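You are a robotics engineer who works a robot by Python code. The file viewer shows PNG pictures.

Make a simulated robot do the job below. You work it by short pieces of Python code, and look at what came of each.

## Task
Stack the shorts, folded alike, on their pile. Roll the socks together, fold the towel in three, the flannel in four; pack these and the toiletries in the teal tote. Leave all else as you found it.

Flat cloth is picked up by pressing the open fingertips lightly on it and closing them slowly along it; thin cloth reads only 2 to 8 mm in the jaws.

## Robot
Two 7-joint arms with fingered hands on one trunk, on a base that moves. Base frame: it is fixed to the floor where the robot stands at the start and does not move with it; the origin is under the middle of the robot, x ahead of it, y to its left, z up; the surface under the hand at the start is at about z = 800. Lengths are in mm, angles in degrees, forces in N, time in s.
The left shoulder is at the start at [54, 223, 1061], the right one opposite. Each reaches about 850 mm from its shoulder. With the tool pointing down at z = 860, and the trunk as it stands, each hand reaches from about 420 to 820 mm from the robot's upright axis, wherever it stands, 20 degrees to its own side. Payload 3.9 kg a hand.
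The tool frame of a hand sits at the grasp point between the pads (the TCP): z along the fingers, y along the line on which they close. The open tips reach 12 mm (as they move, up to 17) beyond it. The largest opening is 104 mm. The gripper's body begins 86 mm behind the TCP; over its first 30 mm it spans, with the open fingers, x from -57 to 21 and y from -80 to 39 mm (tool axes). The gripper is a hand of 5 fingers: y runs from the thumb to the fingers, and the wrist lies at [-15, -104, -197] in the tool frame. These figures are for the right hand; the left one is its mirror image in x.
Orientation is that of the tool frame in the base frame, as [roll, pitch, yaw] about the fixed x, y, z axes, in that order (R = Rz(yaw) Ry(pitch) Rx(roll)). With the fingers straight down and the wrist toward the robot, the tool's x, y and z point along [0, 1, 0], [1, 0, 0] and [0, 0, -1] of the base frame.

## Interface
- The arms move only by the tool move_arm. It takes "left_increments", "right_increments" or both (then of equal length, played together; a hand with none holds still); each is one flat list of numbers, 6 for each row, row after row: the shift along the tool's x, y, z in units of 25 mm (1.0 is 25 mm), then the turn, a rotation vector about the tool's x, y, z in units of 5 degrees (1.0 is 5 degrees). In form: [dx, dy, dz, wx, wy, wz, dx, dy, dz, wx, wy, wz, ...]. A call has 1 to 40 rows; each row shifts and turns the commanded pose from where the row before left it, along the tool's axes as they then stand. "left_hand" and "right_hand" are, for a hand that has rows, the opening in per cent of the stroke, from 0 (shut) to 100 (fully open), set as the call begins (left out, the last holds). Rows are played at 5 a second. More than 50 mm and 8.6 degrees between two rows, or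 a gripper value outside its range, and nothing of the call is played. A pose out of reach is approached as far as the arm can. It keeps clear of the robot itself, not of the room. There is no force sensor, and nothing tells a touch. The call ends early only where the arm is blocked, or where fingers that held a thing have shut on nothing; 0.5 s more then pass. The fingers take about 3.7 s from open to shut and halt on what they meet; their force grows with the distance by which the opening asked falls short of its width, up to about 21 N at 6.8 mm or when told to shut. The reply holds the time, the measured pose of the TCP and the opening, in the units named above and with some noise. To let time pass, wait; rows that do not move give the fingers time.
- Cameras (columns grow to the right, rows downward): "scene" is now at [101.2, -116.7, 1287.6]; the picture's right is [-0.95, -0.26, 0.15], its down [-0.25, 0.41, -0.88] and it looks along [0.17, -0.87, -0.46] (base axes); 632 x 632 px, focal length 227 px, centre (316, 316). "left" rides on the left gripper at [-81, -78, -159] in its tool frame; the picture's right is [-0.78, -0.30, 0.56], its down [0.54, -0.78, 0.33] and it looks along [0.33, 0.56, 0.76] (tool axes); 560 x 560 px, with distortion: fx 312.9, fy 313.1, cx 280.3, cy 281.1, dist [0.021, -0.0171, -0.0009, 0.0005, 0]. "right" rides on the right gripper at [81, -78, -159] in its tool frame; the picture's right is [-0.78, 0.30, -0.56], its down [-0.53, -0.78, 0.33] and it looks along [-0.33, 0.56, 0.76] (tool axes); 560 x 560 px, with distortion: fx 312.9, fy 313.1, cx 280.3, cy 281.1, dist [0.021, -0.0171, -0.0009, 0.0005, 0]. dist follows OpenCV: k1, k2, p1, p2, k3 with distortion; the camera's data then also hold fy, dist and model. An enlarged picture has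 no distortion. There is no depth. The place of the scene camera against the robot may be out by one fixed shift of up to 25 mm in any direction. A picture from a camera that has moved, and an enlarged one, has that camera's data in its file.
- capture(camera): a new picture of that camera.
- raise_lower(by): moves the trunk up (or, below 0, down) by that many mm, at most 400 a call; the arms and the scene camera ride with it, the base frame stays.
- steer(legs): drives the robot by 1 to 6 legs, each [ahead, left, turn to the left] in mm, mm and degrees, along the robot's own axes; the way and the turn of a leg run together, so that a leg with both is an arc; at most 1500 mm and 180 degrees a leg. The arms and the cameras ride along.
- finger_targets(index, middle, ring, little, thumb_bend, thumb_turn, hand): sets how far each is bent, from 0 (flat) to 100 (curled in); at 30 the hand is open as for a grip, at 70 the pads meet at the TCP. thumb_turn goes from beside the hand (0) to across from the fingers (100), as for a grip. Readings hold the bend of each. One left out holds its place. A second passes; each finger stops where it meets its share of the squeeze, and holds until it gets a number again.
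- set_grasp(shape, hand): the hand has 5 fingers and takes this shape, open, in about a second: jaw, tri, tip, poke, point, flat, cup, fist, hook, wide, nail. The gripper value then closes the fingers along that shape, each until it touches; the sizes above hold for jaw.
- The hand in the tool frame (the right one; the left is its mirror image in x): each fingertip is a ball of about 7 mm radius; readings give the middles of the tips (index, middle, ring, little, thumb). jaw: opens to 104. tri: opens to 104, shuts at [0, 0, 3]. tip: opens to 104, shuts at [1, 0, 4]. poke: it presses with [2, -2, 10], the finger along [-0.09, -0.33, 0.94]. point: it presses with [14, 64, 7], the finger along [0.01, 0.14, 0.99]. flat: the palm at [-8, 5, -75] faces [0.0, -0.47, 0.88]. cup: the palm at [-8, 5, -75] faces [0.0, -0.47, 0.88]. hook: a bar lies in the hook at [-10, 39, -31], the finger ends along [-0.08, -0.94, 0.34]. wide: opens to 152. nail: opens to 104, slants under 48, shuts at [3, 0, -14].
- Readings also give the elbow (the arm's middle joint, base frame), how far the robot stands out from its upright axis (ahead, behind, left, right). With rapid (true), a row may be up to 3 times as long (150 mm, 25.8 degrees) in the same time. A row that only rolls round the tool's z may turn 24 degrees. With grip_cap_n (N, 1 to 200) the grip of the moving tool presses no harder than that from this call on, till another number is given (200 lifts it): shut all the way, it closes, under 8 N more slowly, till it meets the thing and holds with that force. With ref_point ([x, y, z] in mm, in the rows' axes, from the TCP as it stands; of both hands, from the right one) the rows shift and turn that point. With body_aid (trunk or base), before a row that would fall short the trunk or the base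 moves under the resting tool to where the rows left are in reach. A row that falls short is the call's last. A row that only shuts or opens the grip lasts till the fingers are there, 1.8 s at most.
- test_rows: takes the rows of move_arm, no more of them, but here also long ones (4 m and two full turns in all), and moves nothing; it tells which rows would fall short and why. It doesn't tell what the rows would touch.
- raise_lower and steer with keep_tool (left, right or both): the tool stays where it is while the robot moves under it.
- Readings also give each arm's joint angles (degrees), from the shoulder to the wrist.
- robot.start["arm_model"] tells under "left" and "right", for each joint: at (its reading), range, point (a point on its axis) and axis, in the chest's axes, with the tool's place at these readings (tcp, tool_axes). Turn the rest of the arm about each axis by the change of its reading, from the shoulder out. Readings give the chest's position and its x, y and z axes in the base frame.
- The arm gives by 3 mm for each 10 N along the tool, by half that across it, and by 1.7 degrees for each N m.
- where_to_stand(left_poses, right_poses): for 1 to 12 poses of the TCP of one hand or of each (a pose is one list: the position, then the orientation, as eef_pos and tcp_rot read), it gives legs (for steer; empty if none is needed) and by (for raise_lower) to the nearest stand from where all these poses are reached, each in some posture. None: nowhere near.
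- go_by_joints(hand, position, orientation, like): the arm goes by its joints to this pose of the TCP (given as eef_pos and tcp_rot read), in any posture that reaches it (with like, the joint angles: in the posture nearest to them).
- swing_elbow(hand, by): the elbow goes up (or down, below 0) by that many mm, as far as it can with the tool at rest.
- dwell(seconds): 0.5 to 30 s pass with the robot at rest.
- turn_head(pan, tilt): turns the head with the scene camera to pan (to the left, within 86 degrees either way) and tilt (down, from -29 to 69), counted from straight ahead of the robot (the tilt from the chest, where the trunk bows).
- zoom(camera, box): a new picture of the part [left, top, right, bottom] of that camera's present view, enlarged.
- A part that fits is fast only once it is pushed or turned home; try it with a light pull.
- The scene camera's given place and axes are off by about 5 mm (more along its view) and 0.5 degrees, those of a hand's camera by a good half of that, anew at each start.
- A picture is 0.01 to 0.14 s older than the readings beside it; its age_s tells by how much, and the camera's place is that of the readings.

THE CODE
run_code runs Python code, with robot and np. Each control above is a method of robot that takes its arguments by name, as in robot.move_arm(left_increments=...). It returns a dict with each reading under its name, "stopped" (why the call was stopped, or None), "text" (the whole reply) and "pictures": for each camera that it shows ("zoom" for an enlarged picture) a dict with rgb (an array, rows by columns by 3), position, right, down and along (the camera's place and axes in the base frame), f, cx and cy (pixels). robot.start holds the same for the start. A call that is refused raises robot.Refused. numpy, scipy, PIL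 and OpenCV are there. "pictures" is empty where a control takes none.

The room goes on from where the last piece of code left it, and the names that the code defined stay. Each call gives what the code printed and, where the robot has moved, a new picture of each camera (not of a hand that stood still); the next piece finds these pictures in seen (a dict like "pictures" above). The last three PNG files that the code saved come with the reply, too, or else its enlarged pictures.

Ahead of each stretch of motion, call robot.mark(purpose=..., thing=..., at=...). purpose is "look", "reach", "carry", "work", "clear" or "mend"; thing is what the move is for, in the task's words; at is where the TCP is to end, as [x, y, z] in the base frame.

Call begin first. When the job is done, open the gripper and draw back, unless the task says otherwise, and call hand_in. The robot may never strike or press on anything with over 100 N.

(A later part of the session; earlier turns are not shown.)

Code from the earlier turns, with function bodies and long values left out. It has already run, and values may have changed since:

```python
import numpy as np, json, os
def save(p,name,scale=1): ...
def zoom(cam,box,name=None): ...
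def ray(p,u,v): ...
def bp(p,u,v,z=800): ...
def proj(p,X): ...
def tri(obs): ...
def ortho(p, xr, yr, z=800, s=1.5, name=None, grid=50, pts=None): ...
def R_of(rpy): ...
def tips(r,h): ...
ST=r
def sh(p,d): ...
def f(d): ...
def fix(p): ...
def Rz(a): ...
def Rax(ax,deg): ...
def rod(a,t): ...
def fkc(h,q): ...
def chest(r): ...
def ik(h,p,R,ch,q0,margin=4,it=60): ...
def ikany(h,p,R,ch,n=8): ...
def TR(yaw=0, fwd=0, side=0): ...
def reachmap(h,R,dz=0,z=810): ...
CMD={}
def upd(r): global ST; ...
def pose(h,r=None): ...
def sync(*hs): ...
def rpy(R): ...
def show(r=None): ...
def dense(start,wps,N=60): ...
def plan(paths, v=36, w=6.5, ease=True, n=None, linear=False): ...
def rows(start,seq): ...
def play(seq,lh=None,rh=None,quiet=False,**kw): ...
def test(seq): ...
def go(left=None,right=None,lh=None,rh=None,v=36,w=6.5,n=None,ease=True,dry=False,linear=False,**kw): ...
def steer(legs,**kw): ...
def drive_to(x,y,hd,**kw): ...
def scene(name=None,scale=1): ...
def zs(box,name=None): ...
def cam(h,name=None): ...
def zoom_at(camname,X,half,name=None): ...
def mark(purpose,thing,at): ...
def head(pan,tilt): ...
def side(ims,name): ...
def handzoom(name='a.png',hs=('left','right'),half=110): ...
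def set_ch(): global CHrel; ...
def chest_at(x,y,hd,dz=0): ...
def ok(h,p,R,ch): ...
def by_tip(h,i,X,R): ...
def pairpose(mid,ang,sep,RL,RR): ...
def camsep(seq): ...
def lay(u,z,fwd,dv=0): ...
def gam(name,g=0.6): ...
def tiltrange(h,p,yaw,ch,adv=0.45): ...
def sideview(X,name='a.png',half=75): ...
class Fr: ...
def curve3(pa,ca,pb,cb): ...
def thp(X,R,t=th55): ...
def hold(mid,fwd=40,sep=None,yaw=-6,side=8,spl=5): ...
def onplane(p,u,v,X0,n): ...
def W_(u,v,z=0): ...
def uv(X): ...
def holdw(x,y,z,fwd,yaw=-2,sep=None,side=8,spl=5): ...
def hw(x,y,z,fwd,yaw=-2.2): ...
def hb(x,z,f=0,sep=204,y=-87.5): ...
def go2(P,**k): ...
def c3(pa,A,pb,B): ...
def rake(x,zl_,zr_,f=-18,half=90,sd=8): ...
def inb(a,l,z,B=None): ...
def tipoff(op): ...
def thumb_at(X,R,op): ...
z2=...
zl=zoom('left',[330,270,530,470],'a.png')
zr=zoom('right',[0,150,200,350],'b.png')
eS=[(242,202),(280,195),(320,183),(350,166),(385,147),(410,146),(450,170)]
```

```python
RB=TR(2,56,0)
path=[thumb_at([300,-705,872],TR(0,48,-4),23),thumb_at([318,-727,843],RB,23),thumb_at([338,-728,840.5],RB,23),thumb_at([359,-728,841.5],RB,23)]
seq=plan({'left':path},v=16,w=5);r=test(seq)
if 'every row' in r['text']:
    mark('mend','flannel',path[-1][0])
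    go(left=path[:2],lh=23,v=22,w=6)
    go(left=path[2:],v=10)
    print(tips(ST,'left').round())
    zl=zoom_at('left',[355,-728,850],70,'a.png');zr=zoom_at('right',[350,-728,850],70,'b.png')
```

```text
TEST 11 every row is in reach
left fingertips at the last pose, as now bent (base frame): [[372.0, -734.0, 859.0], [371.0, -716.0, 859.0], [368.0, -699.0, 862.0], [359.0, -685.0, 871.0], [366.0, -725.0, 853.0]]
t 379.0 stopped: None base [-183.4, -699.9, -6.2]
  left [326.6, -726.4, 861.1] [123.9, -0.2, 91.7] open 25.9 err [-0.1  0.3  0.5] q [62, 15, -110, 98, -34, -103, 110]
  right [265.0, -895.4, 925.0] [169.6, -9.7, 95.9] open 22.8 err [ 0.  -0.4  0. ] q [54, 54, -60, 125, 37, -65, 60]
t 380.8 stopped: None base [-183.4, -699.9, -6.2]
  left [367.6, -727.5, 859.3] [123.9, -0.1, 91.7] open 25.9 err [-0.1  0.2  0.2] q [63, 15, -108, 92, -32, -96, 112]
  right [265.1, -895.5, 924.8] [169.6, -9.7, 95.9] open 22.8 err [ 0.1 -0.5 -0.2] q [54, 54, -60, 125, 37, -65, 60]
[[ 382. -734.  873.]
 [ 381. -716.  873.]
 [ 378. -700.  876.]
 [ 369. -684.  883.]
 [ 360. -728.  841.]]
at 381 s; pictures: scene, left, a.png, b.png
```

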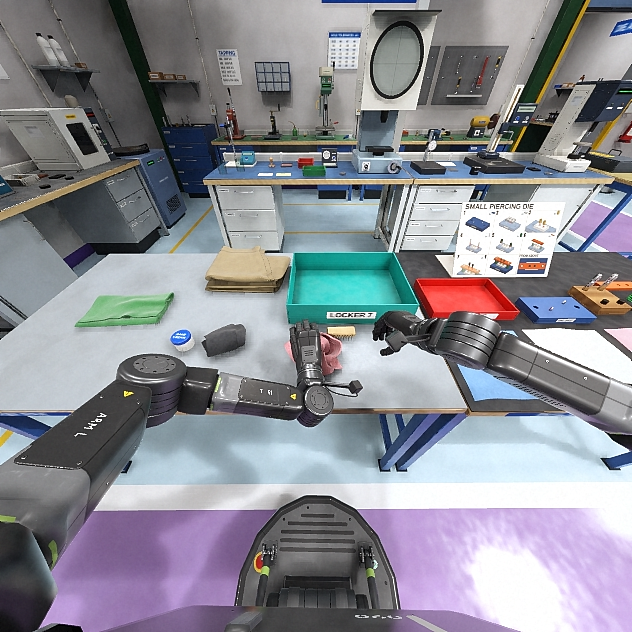

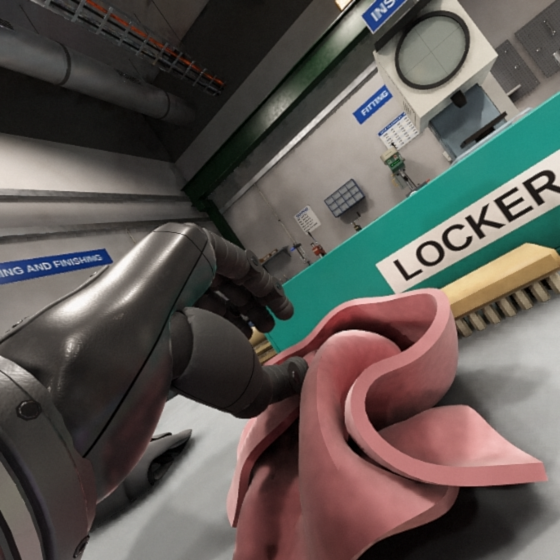

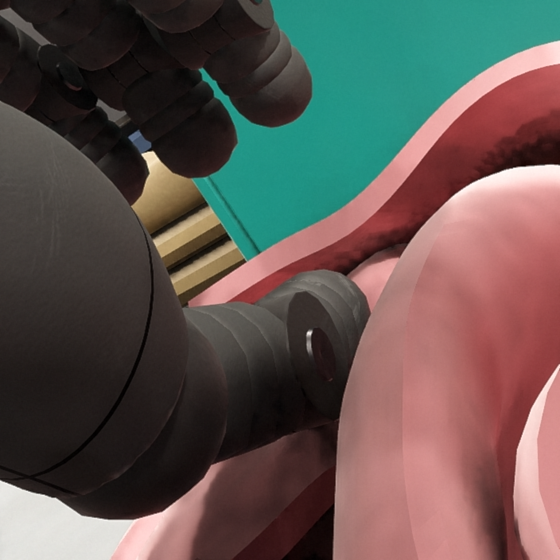

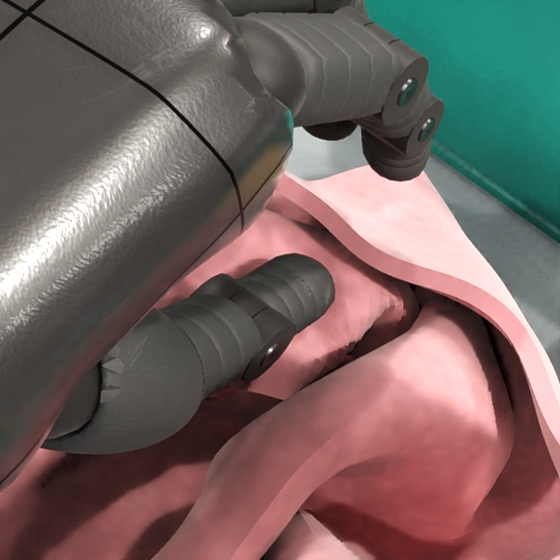

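```python
T=tips(ST,'left');print(proj(zr,T[4]),proj(zr,T[0]),proj(zl,T[4]),proj(zl,T[0]))
eR=[(280,175),(320,205),(365,245),(420,267),(470,285),(510,330),(545,400)]
for X,e in curve3(zl,[(200,297),(250,262),(310,230),(370,185),(420,115),(480,65),(550,42)],zr,eR): print(X,e)
pr=cam('right','b.png');pl=cam('left')
print('C',tri([(pr,141,335),(pl,543,463)]))
z2=zs([265,305,365,405],'c.png')
```

```text
[304.9 288.6] [405.6 154.3] [325.1 323.1] [279.9  81.4]
[ 375.9 -705.5  850.4] [2.7 2.7]
[ 375.9 -713.7  851. ] [0.1 0.1]
[ 372.9 -727.6  851.1] [0. 0.]
[ 371.8 -740.6  852.7] [0.2 0.2]
[ 369.8 -754.3  858.1] [0.1 0.1]
[ 366.4 -767.2  860.3] [0.1 0.1]
[ 361.1 -778.4  858.8] [0.1 0.1]
C (array([ 279.9, -813.3,  811.1]), array([1.4, 1.4]))
at 381 s; pictures: b.png, c.png
```

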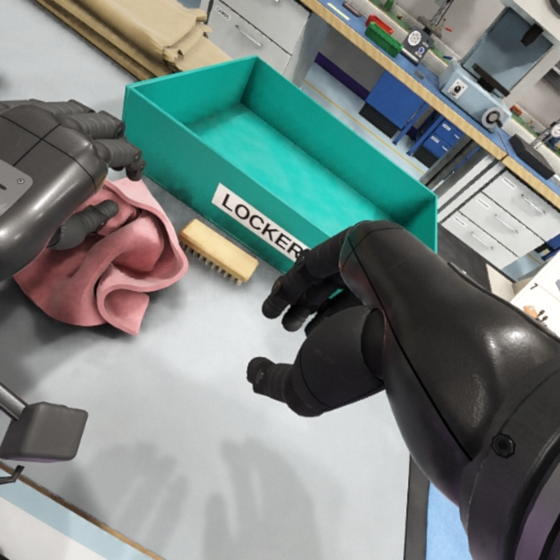

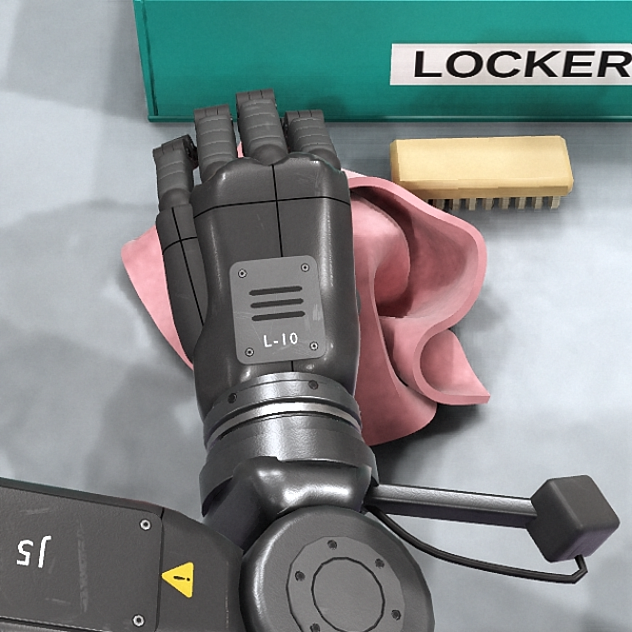

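```python
tb=np.array(ST['left_fingertips'][4])
def th(X,R): return (np.array(X,float)-R@tb,R)
RB=TR(2,33,0)
path=[th([359,-728,843],TR(2,44,0)),th([362,-728,843],RB),th([376,-728,842],RB),th([388,-728,842.5],RB)]
seq=plan({'left':path},v=9,w=6);r=test(seq)
if 'every row' in r['text']:
    mark('mend','flannel',path[-1][0])
    play(seq)
    print(tips(ST,'left').round())
    zl=zoom_at('left',[385,-728,850],70,'a.png');zr=zoom_at('right',[380,-728,850],55,'b.png')
```

```text
TEST 9 every row is in reach
left fingertips at the last pose, as now bent (base frame): [[421.0, -733.0, 863.0], [420.0, -716.0, 863.0], [418.0, -699.0, 867.0], [413.0, -684.0, 878.0], [387.0, -728.0, 843.0]]
t 382.8 stopped: None base [-183.4, -699.9, -6.2]
  left [402.5, -727.2, 856.4] [147.2, -0.1, 91.8] open 25.9 err [-0.2  0.3 -0.1] q [69, 18, -97, 92, -4, -82, 100]
  right [265.0, -895.5, 924.9] [169.7, -9.6, 95.8] open 22.8 err [ 0.  -0.5 -0.1] q [54, 54, -60, 125, 37, -65, 60]
[[ 421. -733.  863.]
 [ 420. -716.  863.]
 [ 418. -699.  867.]
 [ 413. -683.  878.]
 [ 388. -728.  842.]]
at 383 s; pictures: scene, left, a.png, b.png
```

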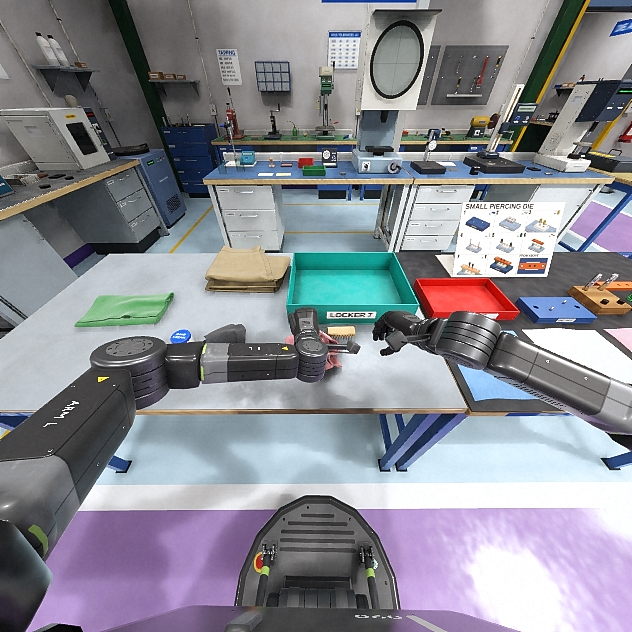

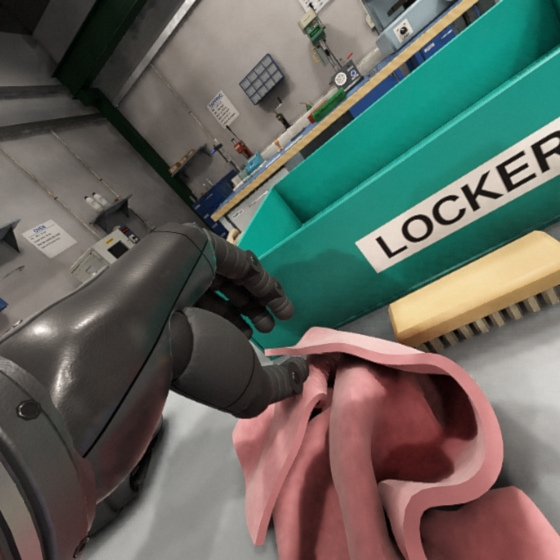

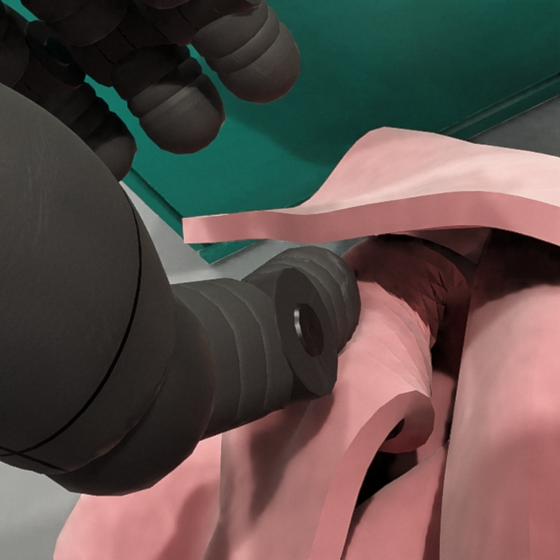

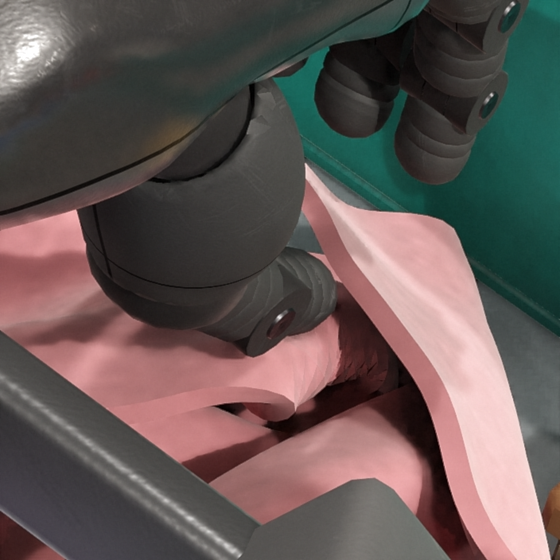

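```python
T=tips(ST,'left');print(proj(zr,T[4]),proj(zr,T[0]),proj(zl,T[4]),proj(zl,T[0]))
eR=[(305,165),(325,205),(355,260),(385,310),(420,350),(455,400),(470,460),(505,540)]
for X,e in curve3(zl,[(185,218),(240,212),(295,210),(360,205),(440,193),(500,195),(555,205)],zr,eR): print(X,e)
print('peak',tri([(zl,383,128),(zr,455,228)]))
print('side',tri([(zl,300,205),(zr,350,207)]),tri([(zl,345,158),(zr,400,212)]))
```

```text
[301.6 294.6] [442.3 156.5] [313.3 300.4] [268.2  58.5]
[ 399.8 -716.   859.3] [1.6 1.6]
[ 410.4 -715.3  847.3] [0. 0.]
[ 391.9 -733.6  854.8] [0. 0.]
[ 379.1 -748.4  859.1] [0. 0.]
[ 374.1 -760.2  858.6] [0. 0.]
[ 374.4 -765.9  853.9] [0.1 0.1]
[ 361.4 -775.1  859.3] [0. 0.]
peak (array([ 456.5, -724.3,  818.4]), array([0.1, 0.1]))
side (array([ 433.9, -710.7,  827. ]), array([0.3, 0.3])) (array([ 448. , -716.2,  821.6]), array([1.3, 1.3]))
at 383 s; pictures: none, as the robot has not moved
```

```python
RB=TR(0,4,0)
path=[th([388,-728,843.5],TR(1,18,0)),th([389,-728,843],RB)]
seq=plan({'left':path},v=9,w=6.5);r=test(seq)
if 'every row' in r['text']:
    mark('mend','flannel',path[-1][0])
    play(seq)
    print(tips(ST,'left').round())
    zl=zoom_at('left',[405,-728,848],70,'a.png');zr=zoom_at('right',[405,-728,848],55,'b.png')
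```

```text
TEST 6 every row is in reach
left fingertips at the last pose, as now bent (base frame): [[427.0, -734.0, 845.0], [427.0, -717.0, 845.0], [428.0, -700.0, 849.0], [429.0, -685.0, 861.0], [388.0, -728.0, 843.0]]
t 384.7 stopped: None base [-183.4, -699.9, -6.2]
  left [408.3, -728.1, 848.4] [175.9, 0.0, 89.8] open 25.9 err [-0.4 -0.1  0.3] q [74, 17, -87, 82, 33, -74, 78]
  right [265.0, -895.4, 925.0] [169.7, -9.6, 95.8] open 22.8 err [ 0.  -0.4  0. ] q [54, 54, -60, 125, 37, -65, 60]
[[ 428. -735.  846.]
 [ 427. -717.  846.]
 [ 428. -701.  850.]
 [ 429. -685.  861.]
 [ 389. -728.  843.]]
at 385 s; pictures: scene, left, a.png, b.png
```

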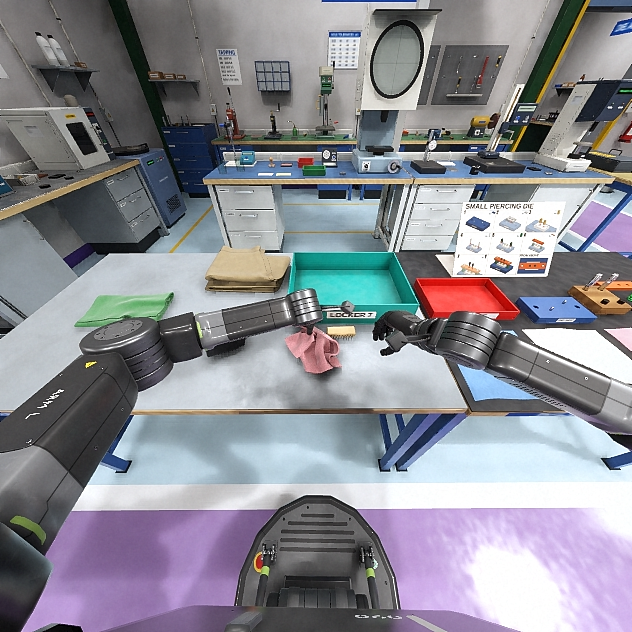

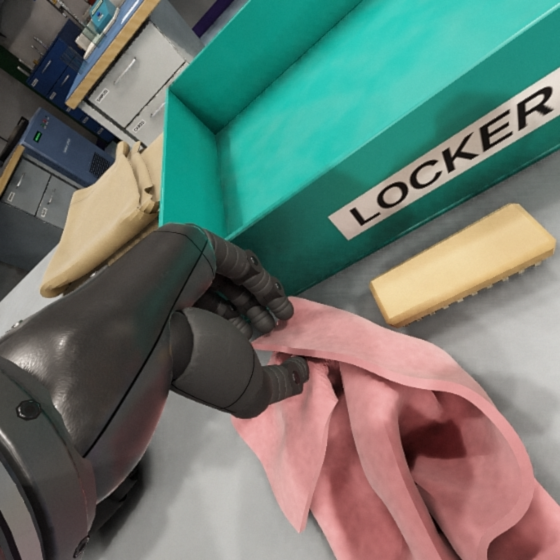

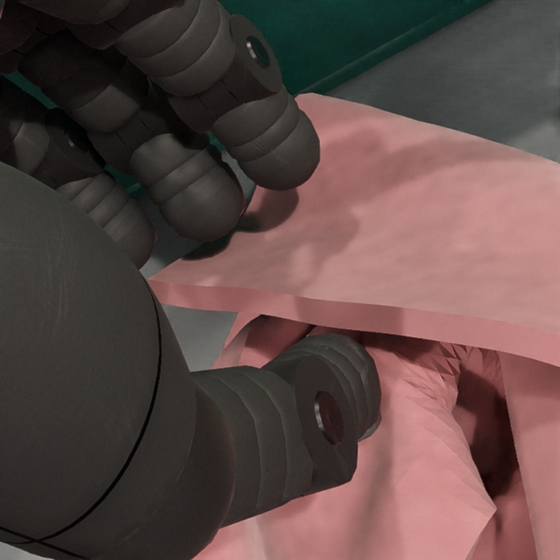

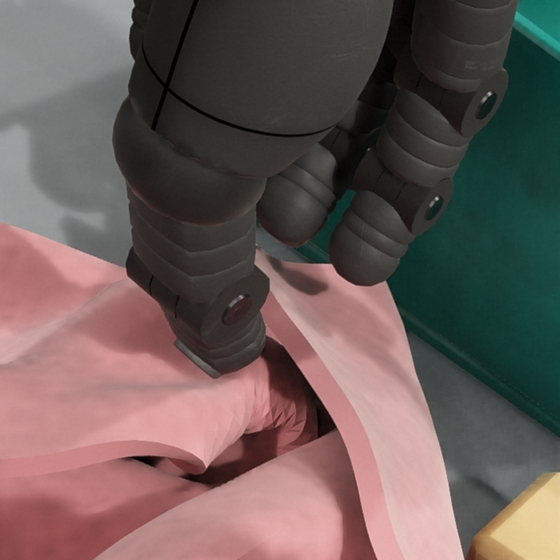

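```python
z2=zoom_at('scene',[400,-735,840],22,'c.png')
eR=[(258,252),(262,280),(300,335),(340,385),(370,440),(385,500),(410,550)]
for X,e in curve3(zl,[(152,278),(230,288),(300,297),(380,305),(450,312),(530,325)],zr,eR): print(X,e)
T=tips(ST,'left');print(proj(zr,T[4]),proj(zr,T[0]),proj(zl,T[4]),proj(zl,T[0]),proj(z2,T[4]),proj(z2,T[0]))
```

```text
[ 414.6 -712.6  847.7] [6.7 6.7]
[ 409.3 -719.1  847.4] [0.7 0.7]
[ 404.1 -727.6  843.3] [0.1 0.1]
[ 395.1 -740.7  845.6] [0.1 0.1]
[ 387.8 -751.4  848.1] [0. 0.]
[ 380.8 -761.2  847.9] [0.1 0.1]
[230.7 336.5] [373.9 261.3] [332.  388.5] [286.7 146.5] [300.1 361.2] [315.  216.9]
at 385 s; pictures: c.png
```

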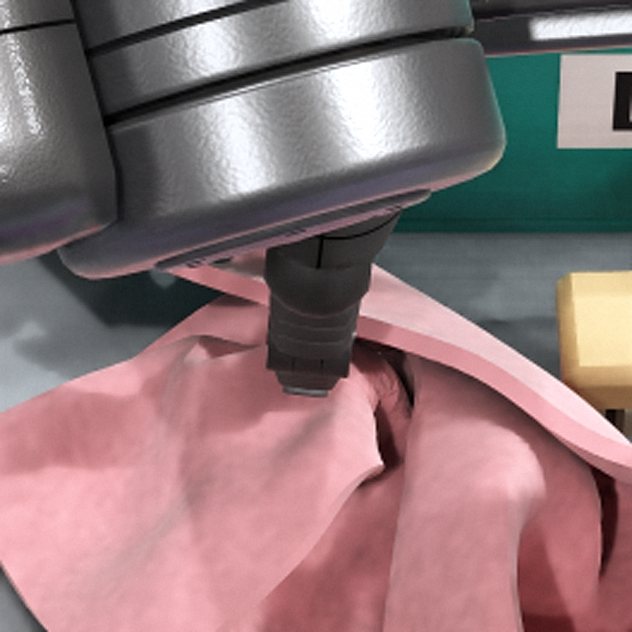

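```python
for uv_ in [(225,295),(150,350),(0,412),(190,340),(260,345),(350,345),(383,467)]: print(uv_,bp(z2,*uv_,808),bp(z2,*uv_,822),bp(z2,*uv_,835))
print('B',tri([(zl,150,279),(z2,165,265)]))
for X,e in curve3(zl,[(230,288),(300,297),(380,305),(450,312),(530,325)],z2,[(165,265),(265,287),(365,317),(450,343),(530,390),(632,460)]): print(X,e)
for X,e in curve3(zr,[(20,227),(60,240),(120,262)],z2,[(225,295),(150,350),(0,412)]): print('AB',X,e)
print('kink',tri([(zl,495,512),(z2,383,467),(zr,205,465)]))
print('farbend',tri([(zl,305,93),(zr,385,280)]))
```

```text
(225, 295) [ 441.3 -714.6  808. ] [ 428.4 -714.3  822. ] [ 416.5 -713.9  835. ]
(150, 350) [ 426.5 -696.8  808. ] [ 414.  -696.9  822. ] [ 402.5 -697.   835. ]
(0, 412) [ 411.9 -663.   808. ] [ 399.9 -664.   822. ] [ 388.7 -664.9  835. ]
(190, 340) [ 428.5 -705.8  808. ] [ 416.  -705.7  822. ] [ 404.4 -705.6  835. ]
(260, 345) [ 425.3 -721.4  808. ] [ 412.9 -720.8  822. ] [ 401.3 -720.4  835. ]
(350, 345) [ 423.1 -741.4  808. ] [ 410.7 -740.4  822. ] [ 399.3 -739.4  835. ]
(383, 467) [ 387.3 -745.1  808. ] [ 375.8 -744.   822. ] [ 365.2 -742.9  835. ]
B (array([ 421.2, -701.3,  842.3]), array([0.9, 0.9]))
[ 411.  -716.9  845. ] [0. 0.]
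[ 401.8 -729.8  847.9] [0.2 0.2]
[ 392.6 -743.   850.5] [0.1 0.1]
[ 386.3 -752.7  851.5] [0. 0.]
[ 379.  -762.5  851.9] [0.2 0.2]
AB [ 402.7 -674.3  824. ] [0.1 0.1]
AB [ 405.3 -681.2  824.3] [0. 0.]
AB [ 409.7 -691.6  823.9] [0.2 0.2]
kink (array([ 364.2, -742. ,  836.2]), array([0.9, 0.8, 1.5]))
farbend (array([ 454.2, -728.1,  819.5]), array([1.2, 1.2]))
at 385 s; pictures: none, as the robot has not moved
```

```python
RB=TR(-15,10,0)
path=[th([392,-722,849],TR(-6,8,0)),th([400,-713,846],RB),th([402,-714,831],RB)]
seq=plan({'left':path},v=9,w=6.5);r=test(seq)
if 'every row' in r['text']:
    mark('mend','flannel',path[-1][0])
    play(seq)
    print(tips(ST,'left').round())
    zl=zoom_at('left',[415,-718,838],70,'a.png');zr=zoom_at('right',[415,-718,838],55,'b.png')
```

```text
TEST 6 every row is in reach
left fingertips at the last pose, as now bent (base frame): [[437.0, -729.0, 837.0], [441.0, -713.0, 837.0], [446.0, -697.0, 842.0], [450.0, -682.0, 854.0], [401.0, -714.0, 832.0]]
t 386.3 stopped: None base [-183.4, -699.9, -6.2]
  left [420.1, -717.8, 837.7] [170.1, -0.2, 75.0] open 23.8 err [-0.3  1.1 -0.4] q [73, 23, -90, 85, 29, -58, 70]
  right [265.2, -895.4, 924.6] [169.8, -9.6, 95.8] open 22.8 err [ 0.2 -0.4 -0.4] q [54, 54, -60, 125, 37, -65, 60]
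[[ 437. -729.  837.]
 [ 444. -713.  838.]
 [ 445. -696.  841.]
 [ 450. -681.  853.]
 [ 402. -713.  831.]]
at 386 s; pictures: scene, left, a.png, b.png
```

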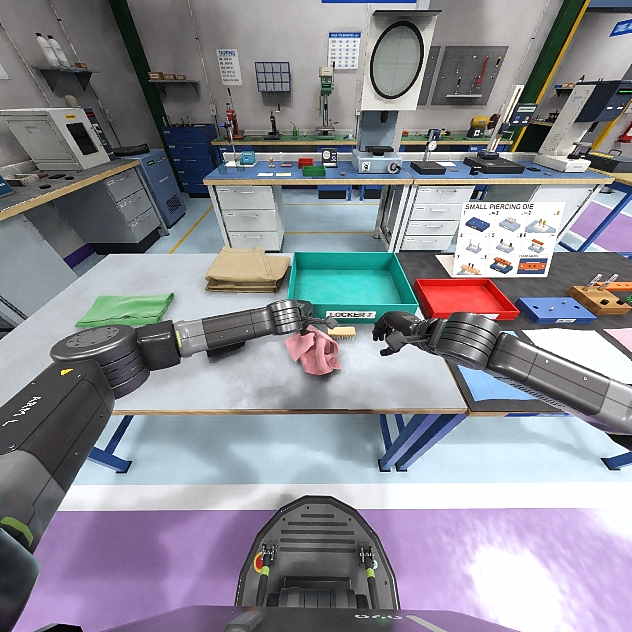

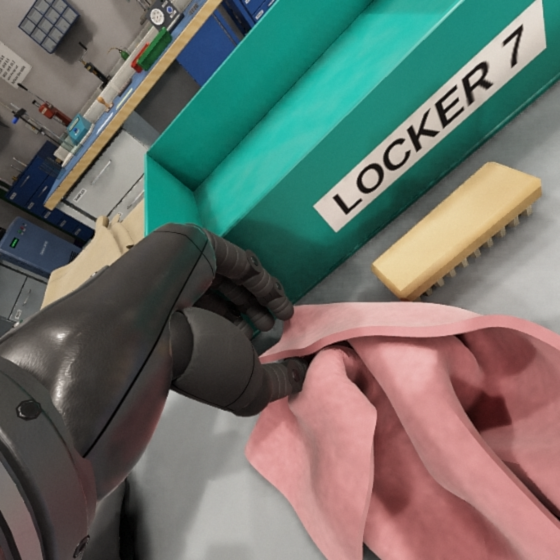

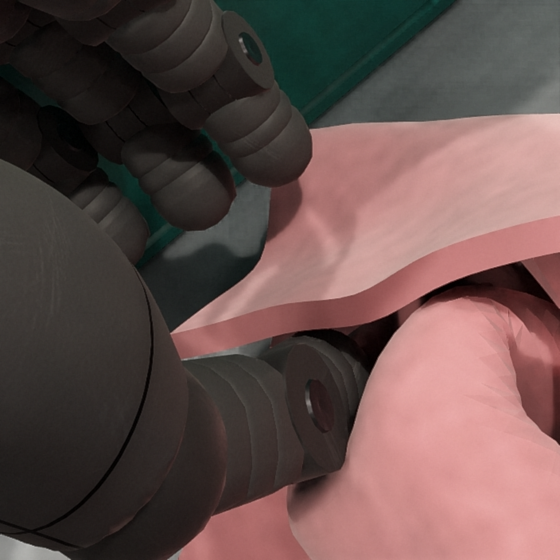

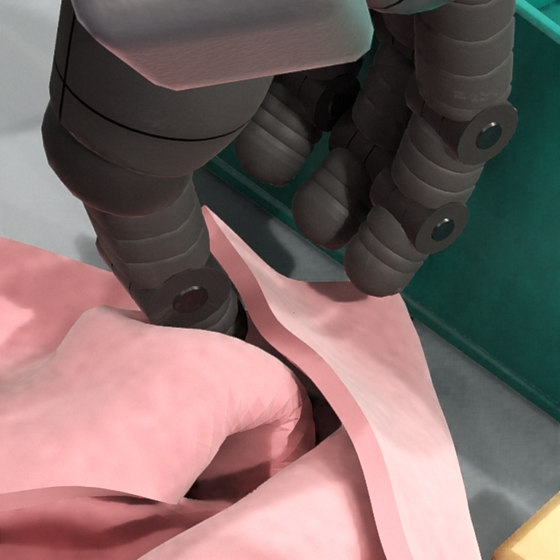

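```python
p,R=CMD['left']
p1=p+R@[0,-4,2]
mark('work','flannel',p1)
go(left=[(p1,R)],lh=0,n=6)
p2=p1+[-22,4,30]
go(left=[(p2,TR(-14,14,-2))],v=12)
zl=zoom_at('left',p2,80,'a.png');zr=zoom_at('right',p2-[0,0,15],65,'b.png')
```

```text
t 389.0 stopped: None base [-183.4, -699.9, -6.2]
  left [417.4, -716.9, 835.2] [170.1, -0.1, 75.1] open 0.0 err [ 0.5  1.1 -0.3] q [73, 24, -90, 85, 28, -58, 70]
  right [265.1, -895.3, 924.9] [169.7, -9.6, 95.8] open 22.8 err [ 0.1 -0.3 -0.1] q [54, 54, -60, 125, 37, -65, 60]
t 390.2 stopped: None base [-183.4, -699.9, -6.2]
  left [394.7, -713.3, 864.8] [166.2, 1.9, 75.5] open 0.0 err [-0.2  0.7 -0.7] q [72, 28, -88, 96, 23, -62, 76]
  right [265.1, -895.3, 924.9] [169.7, -9.6, 95.8] open 22.8 err [ 0.1 -0.3 -0.1] q [54, 54, -60, 125, 37, -65, 60]
at 390 s; pictures: scene, left, a.png, b.png
```

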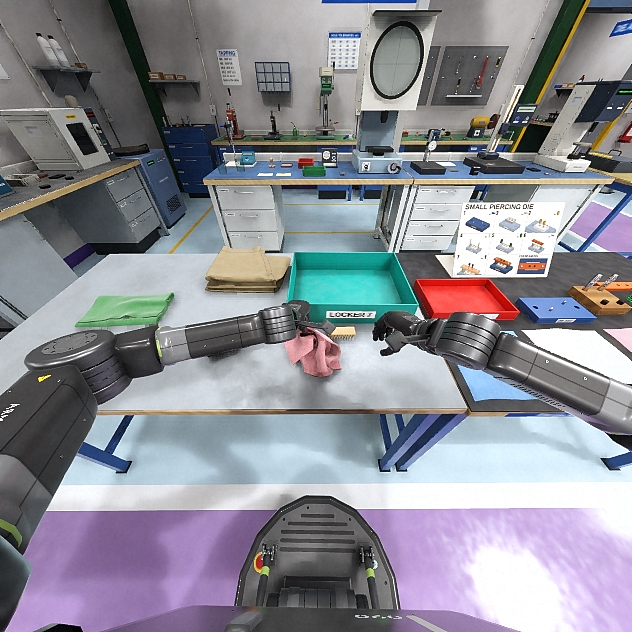

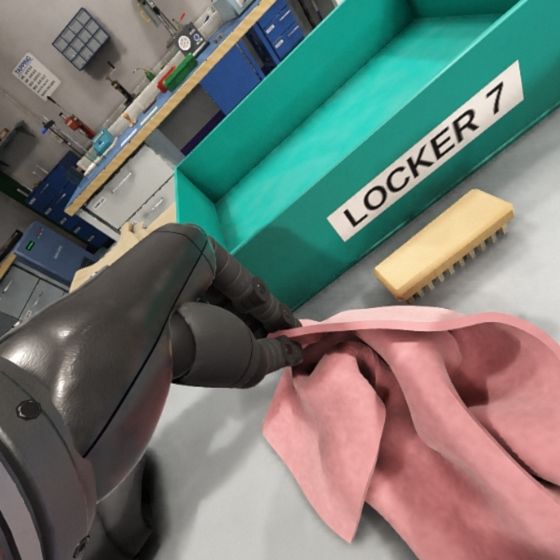

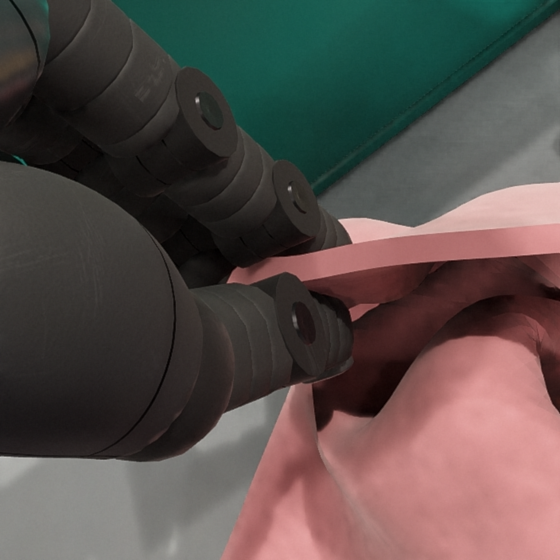

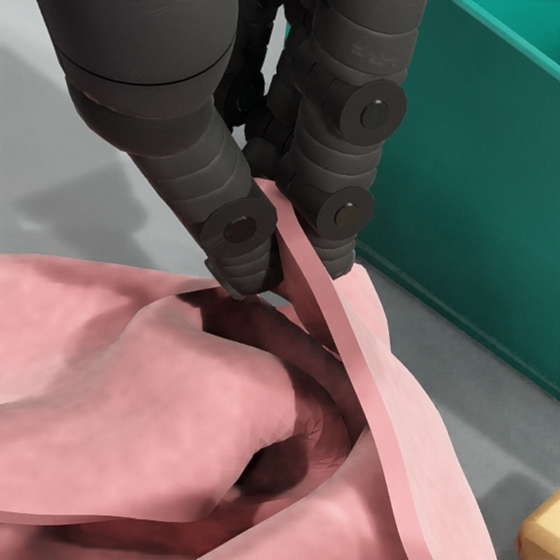

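```python
L=[(np.array([360,-692,915.]),TR(-12,15,-6)),(np.array([325,-655,945.]),TR(-12,15,-12))]
seq=plan({'left':L},v=18,w=5);r=test(seq)
if 'every row' in r['text']:
    mark('work','flannel',L[-1][0])
    play(seq)
    z2=zs([265,310,365,410],'c.png');pr=cam('right','b.png')
```

```text
TEST 9 every row is in reach
left fingertips at the last pose, as now bent (base frame): [[328.0, -662.0, 942.0], [331.0, -645.0, 939.0], [331.0, -628.0, 938.0], [335.0, -612.0, 948.0], [318.0, -654.0, 939.0]]
t 393.1 stopped: None base [-183.4, -699.9, -6.2]
  left [324.5, -654.6, 944.3] [164.6, 11.6, 74.7] open 0.0 err [-0.5  0.4 -0.7] q [74, 47, -82, 121, 30, -64, 81]
  right [265.0, -894.9, 925.1] [169.7, -9.6, 95.8] open 22.8 err [0.  0.1 0.1] q [54, 54, -60, 125, 37, -65, 60]
at 393 s; pictures: scene, left, c.png, b.png
```

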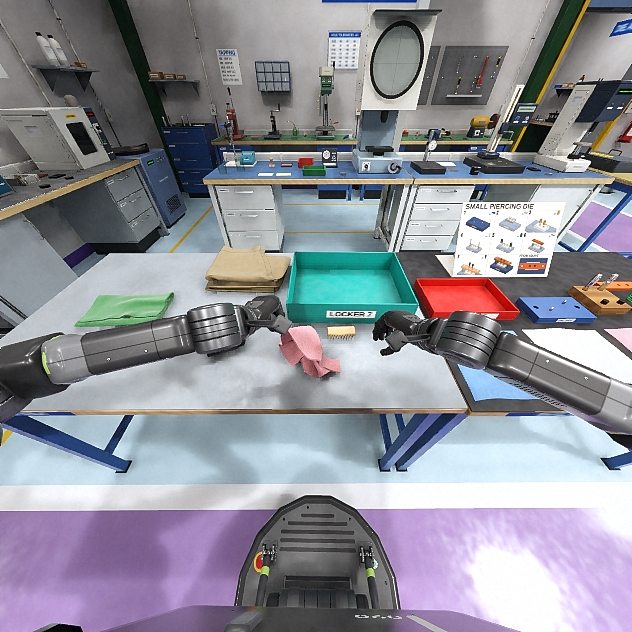

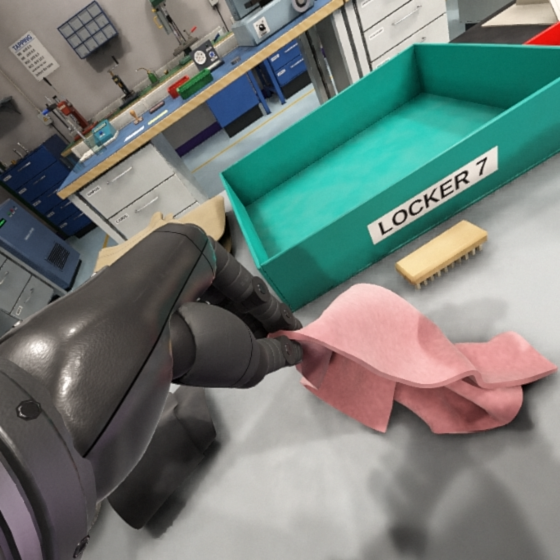

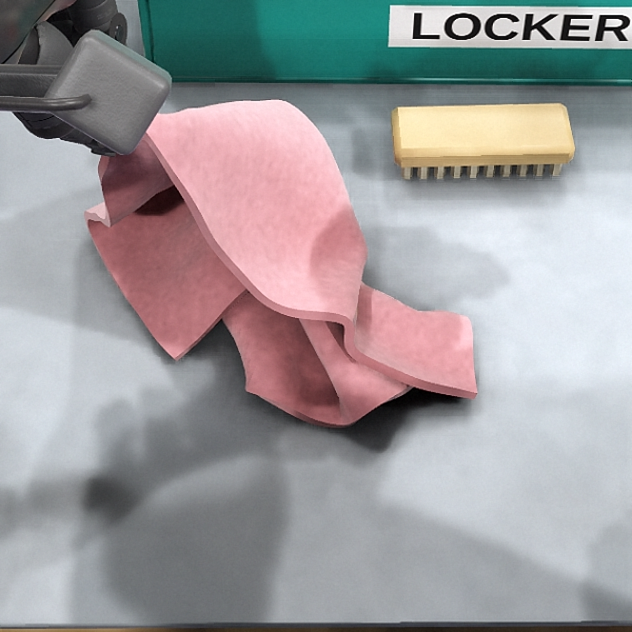

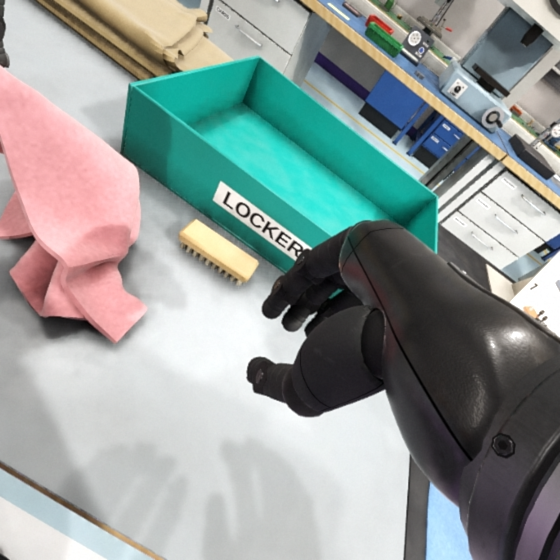

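```python
zr=zoom('right',[20,225,160,365],'a.png');zl=zoom('left',[420,305,560,445],'b.png');z3=zs([305,345,355,395],'c.png')
```

```text
at 393 s; pictures: a.png, b.png, c.png
```

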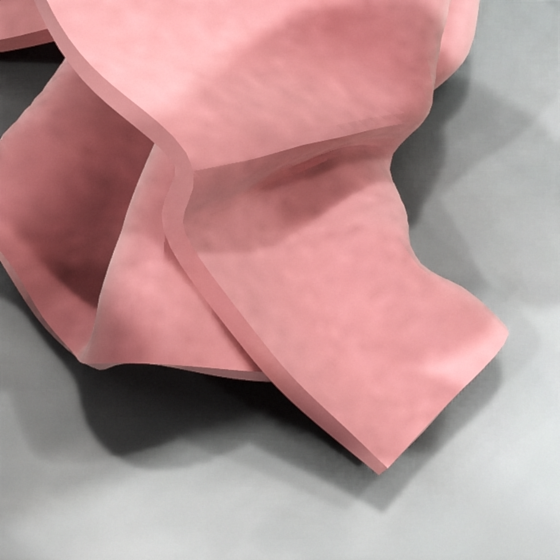

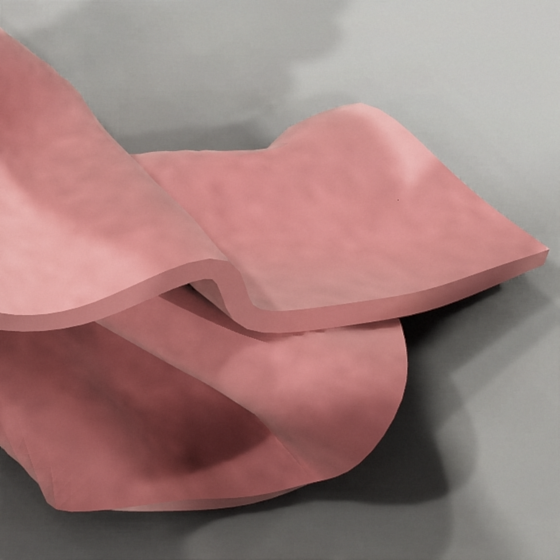

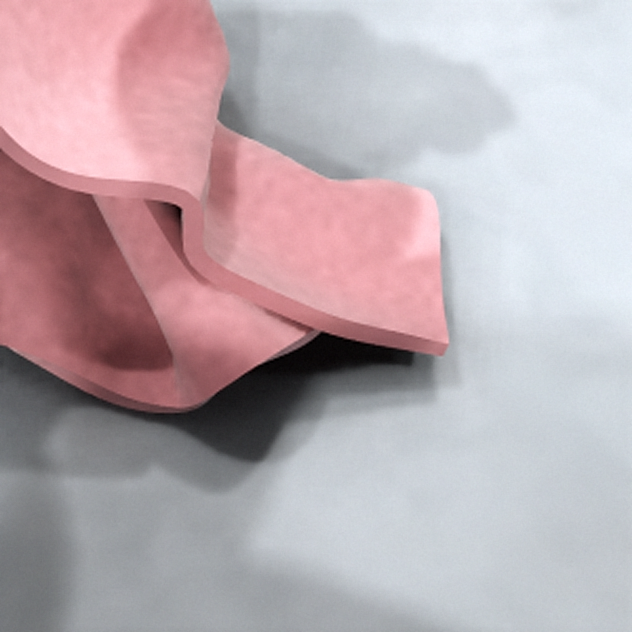

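```python
print('C top',tri([(zr,387,465),(zl,549,250)]),tri([(zr,387,465),(zl,549,250),(z3,447,343)]))
print('C2',tri([(zr,509,335),(zl,365,104)]),tri([(zr,509,335),(zl,365,104),(z3,433,195)]))
print('kink',tri([(zr,412,260),(zl,270,148),(z3,328,180)]))
print('fold',tri([(zr,185,228),(zl,255,308),(z3,208,255)]))
eS=[(208,255),(260,285),(320,310),(380,328),(447,343)]
for X,e in curve3(zr,[(215,280),(255,335),(300,385),(345,425)],z3,eS): print('BC',X,e)
print('low',tri([(zr,272,381),(zl,402,322),(z3,320,331)]),tri([(zr,100,367),(zl,310,482),(z3,200,405)]))
```

```text
C top (array([ 264.9, -802.2,  813.2]), array([0.5, 0.5])) (array([ 264.9, -802.3,  813.1]), array([0.5, 0.5, 0.1]))
C2 (array([ 303.7, -804.9,  813.3]), array([0.4, 0.4])) (array([ 303.5, -805.4,  812.9]), array([0.7, 0.7, 1. ]))
kink (array([ 302.7, -781.1,  823.3]), array([0.9, 1. , 0.7]))
fold (array([ 276.2, -750.3,  838.4]), array([0.8, 0.9, 1. ]))
BC [ 270.5 -759.9  836. ] [0.1 0.1]
BC [ 267.8 -770.3  829.8] [0.1 0.1]
BC [ 265.4 -781.7  824.7] [0. 0.]
BC [ 265.8 -791.5  817.6] [0.1 0.1]
low (array([ 268.8, -774.4,  814.6]), array([0.9, 0.8, 1.2])) (array([ 259.7, -745.3,  803.6]), array([1. , 2.6, 3.1]))
at 393 s; pictures: none, as the robot has not moved
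```

```python
RC=TR(8,41,14)
tr_=np.array([-0.9,-(7.5+0.52*19),3.0])
def thr(X,R): return (np.array(X,float)-R@tr_,R)
path=[thr([232,-815,850],TR(7,30,12)),thr([246,-787,815],RC),thr([260,-786,812.3],RC),thr([275,-786,812.3],RC)]
seq=plan({'left':[CMD['left']]*4,'right':path},v=16,w=5);r=test(seq);print(camsep(seq))
print((path[-1][0]+np.array(ST['right_fingertips'])@RC.T).round())
if 'every row' in r['text']:
    mark('reach','flannel',path[-1][0])
    go(right=path[:2],rh=19,v=26,w=6)
    go(right=path[2:],v=10)
    print(tips(ST,'right').round())
    zl=zoom_at('left',[280,-786,820],55,'a.png');zr=zoom_at('right',[280,-786,820],70,'b.png')
```

```text
TEST 13 every row is in reach
left fingertips at the last pose, as now bent (base frame): [[328.0, -662.0, 942.0], [331.0, -645.0, 939.0], [331.0, -628.0, 938.0], [335.0, -612.0, 948.0], [318.0, -654.0, 939.0]]
right fingertips at the last pose, as now bent (base frame): [[301.0, -775.0, 837.0], [306.0, -791.0, 834.0], [309.0, -809.0, 834.0], [308.0, -826.0, 842.0], [272.0, -786.0, 810.0]]
[179. 175. 174. 175. 179. 184. 192. 204. 218. 233. 233. 228. 226.]
[[ 301. -776.  836.]
 [ 306. -791.  834.]
 [ 309. -809.  834.]
 [ 309. -826.  842.]
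 [ 273. -786.  810.]]
t 395.4 stopped: None base [-183.4, -699.9, -6.2]
  left [324.1, -654.3, 944.3] [164.6, 11.7, 74.7] open 0.0 err [-0.9  0.7 -0.7] q [74, 47, -82, 121, 30, -63, 81]
  right [256.4, -784.8, 828.2] [138.2, -10.7, 107.1] open 21.3 err [-0.5  0.5 -0.6] q [21, 38, -61, 116, -38, -38, 87]
t 396.8 stopped: None base [-183.4, -699.9, -6.2]
  left [324.8, -654.2, 944.4] [164.6, 11.7, 74.7] open 0.0 err [-0.2  0.8 -0.6] q [74, 47, -82, 121, 30, -63, 81]
  right [285.9, -784.2, 826.3] [138.2, -10.7, 107.1] open 21.3 err [-0.   0.1  0.2] q [25, 36, -61, 111, -35, -36, 87]
[[ 299. -775.  835.]
 [ 305. -791.  832.]
 [ 307. -809.  832.]
 [ 305. -827.  840.]
 [ 274. -786.  812.]]
at 397 s; pictures: scene, right, a.png, b.png
```

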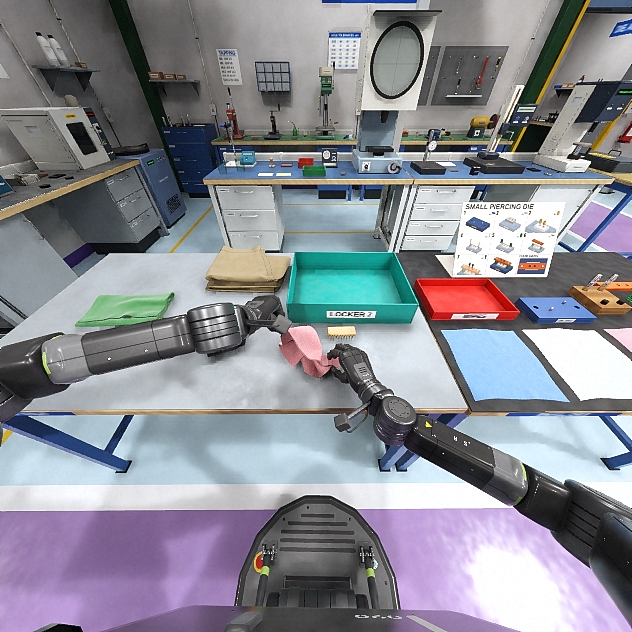

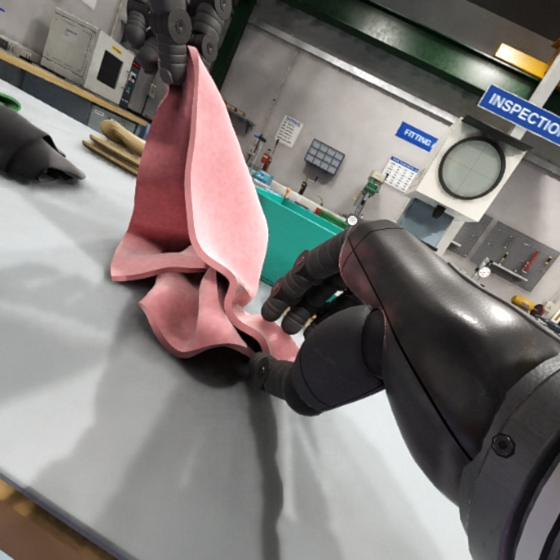

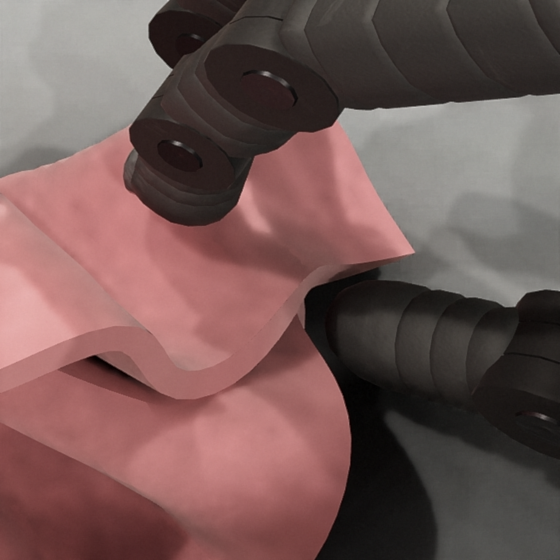

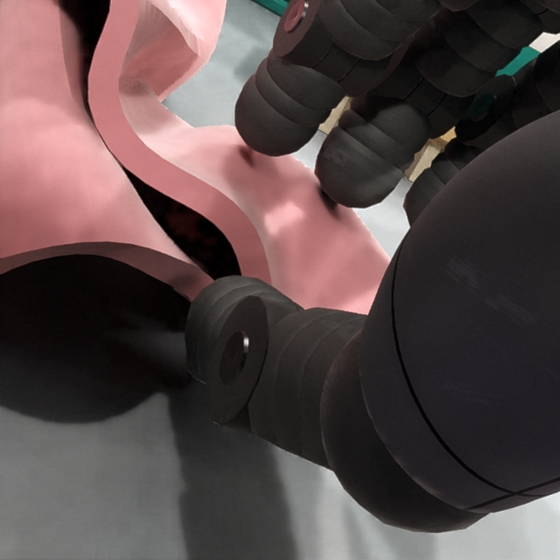

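```python
eR=[(150,150),(190,178),(235,200),(262,238),(272,280)]
for X,e in curve3(zl,[(200,371),(240,350),(275,310),(305,275),(330,264)],zr,eR): print(X,e)
print(bp(zl,413,253,813),bp(zl,413,253,808))
T=tips(ST,'right');print(proj(zl,T[4]),proj(zl,T[0]),proj(zr,T[4]),proj(zr,T[0]))
print('shadows',bp(zr,248,157,822),bp(zr,333,210,815))
```

```text
[ 280.8 -758.3  827.9] [1.3 1.3]
[ 279.4 -763.   828.7] [0. 0.]
[ 281.5 -771.5  827.4] [0. 0.]
[ 284.5 -780.3  822.9] [0. 0.]
[ 285.4 -785.6  817.4] [0.6 0.6]
[ 281.7 -797.4  813. ] [ 283.3 -799.7  808. ]
[399.5 339.8] [190.8 185.2] [247.6 345. ] [282.3 121.9]
shadows [ 311.4 -773.6  822. ] [ 324.9 -792.5  815. ]
at 397 s; pictures: none, as the robot has not moved
```

```python
L=[(np.array([326,-662,975.]),TR(-12,15,-14)),(np.array([332,-688,1075.]),TR(-8,15,-16))]
Rr=[(np.array([252,-800,838.]),TR(8,38,16)),(np.array([245,-850,868.]),TR(6,26,28))]
seq=plan({'left':L,'right':Rr},v=20,w=5);r=test(seq);print(camsep(seq))
if 'every row' in r['text']:
    mark('mend','flannel',L[-1][0])
    play(seq,rh=34)
    z2=zs([255,280,375,400],'c.png')
```

```text
TEST 9 every row is in reach
left fingertips at the last pose, as now bent (base frame): [[335.0, -696.0, 1072.0], [337.0, -678.0, 1068.0], [336.0, -662.0, 1066.0], [339.0, -645.0, 1075.0], [324.0, -688.0, 1069.0]]
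right fingertips at the last pose, as now bent (base frame): [[260.0, -841.0, 875.0], [265.0, -856.0, 868.0], [269.0, -872.0, 864.0], [271.0, -891.0, 868.0], [230.0, -850.0, 858.0]]
[231. 244. 256. 263. 271. 280. 290. 299. 303.]
t 399.0 stopped: None base [-183.4, -699.9, -6.2]
  left [331.4, -688.2, 1075.0] [164.4, 15.3, 77.6] open 0.0 err [-0.6 -0.2  0. ] q [88, 40, -74, 119, 47, -76, 80]
  right [244.4, -850.2, 868.4] [151.2, -24.8, 109.0] open 36.8 err [-0.6 -0.2  0.4] q [36, 59, -64, 122, 1, -27, 86]
at 400 s; pictures: scene, right, left, c.png
```

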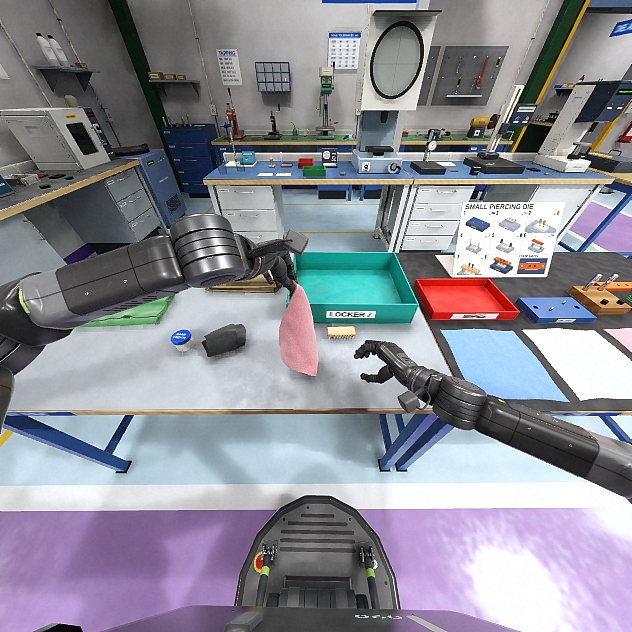

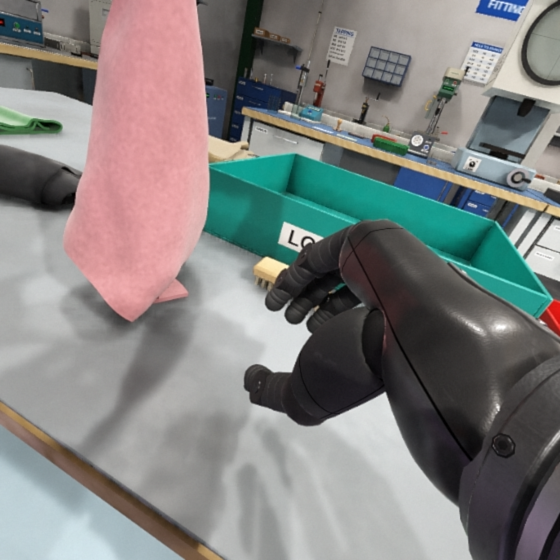

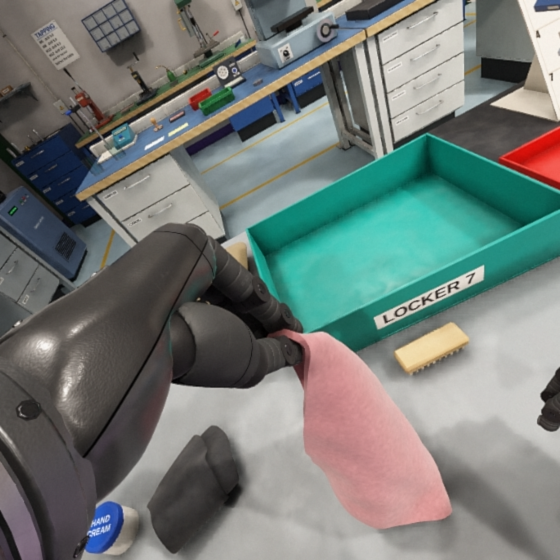

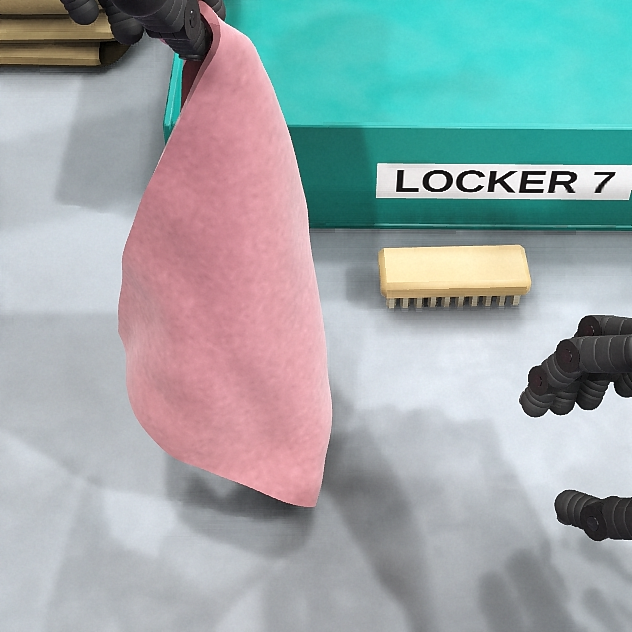

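```python
zr=zoom('right',[20,120,240,340],'a.png');zl=zoom('left',[260,320,480,540],'b.png');z3=zs([265,315,335,385],'c.png')
print(ST["left joints allow a turn about the tool's z of"])
```

```text
[220.0, -110.0]
at 401 s; pictures: a.png, b.png, c.png
```

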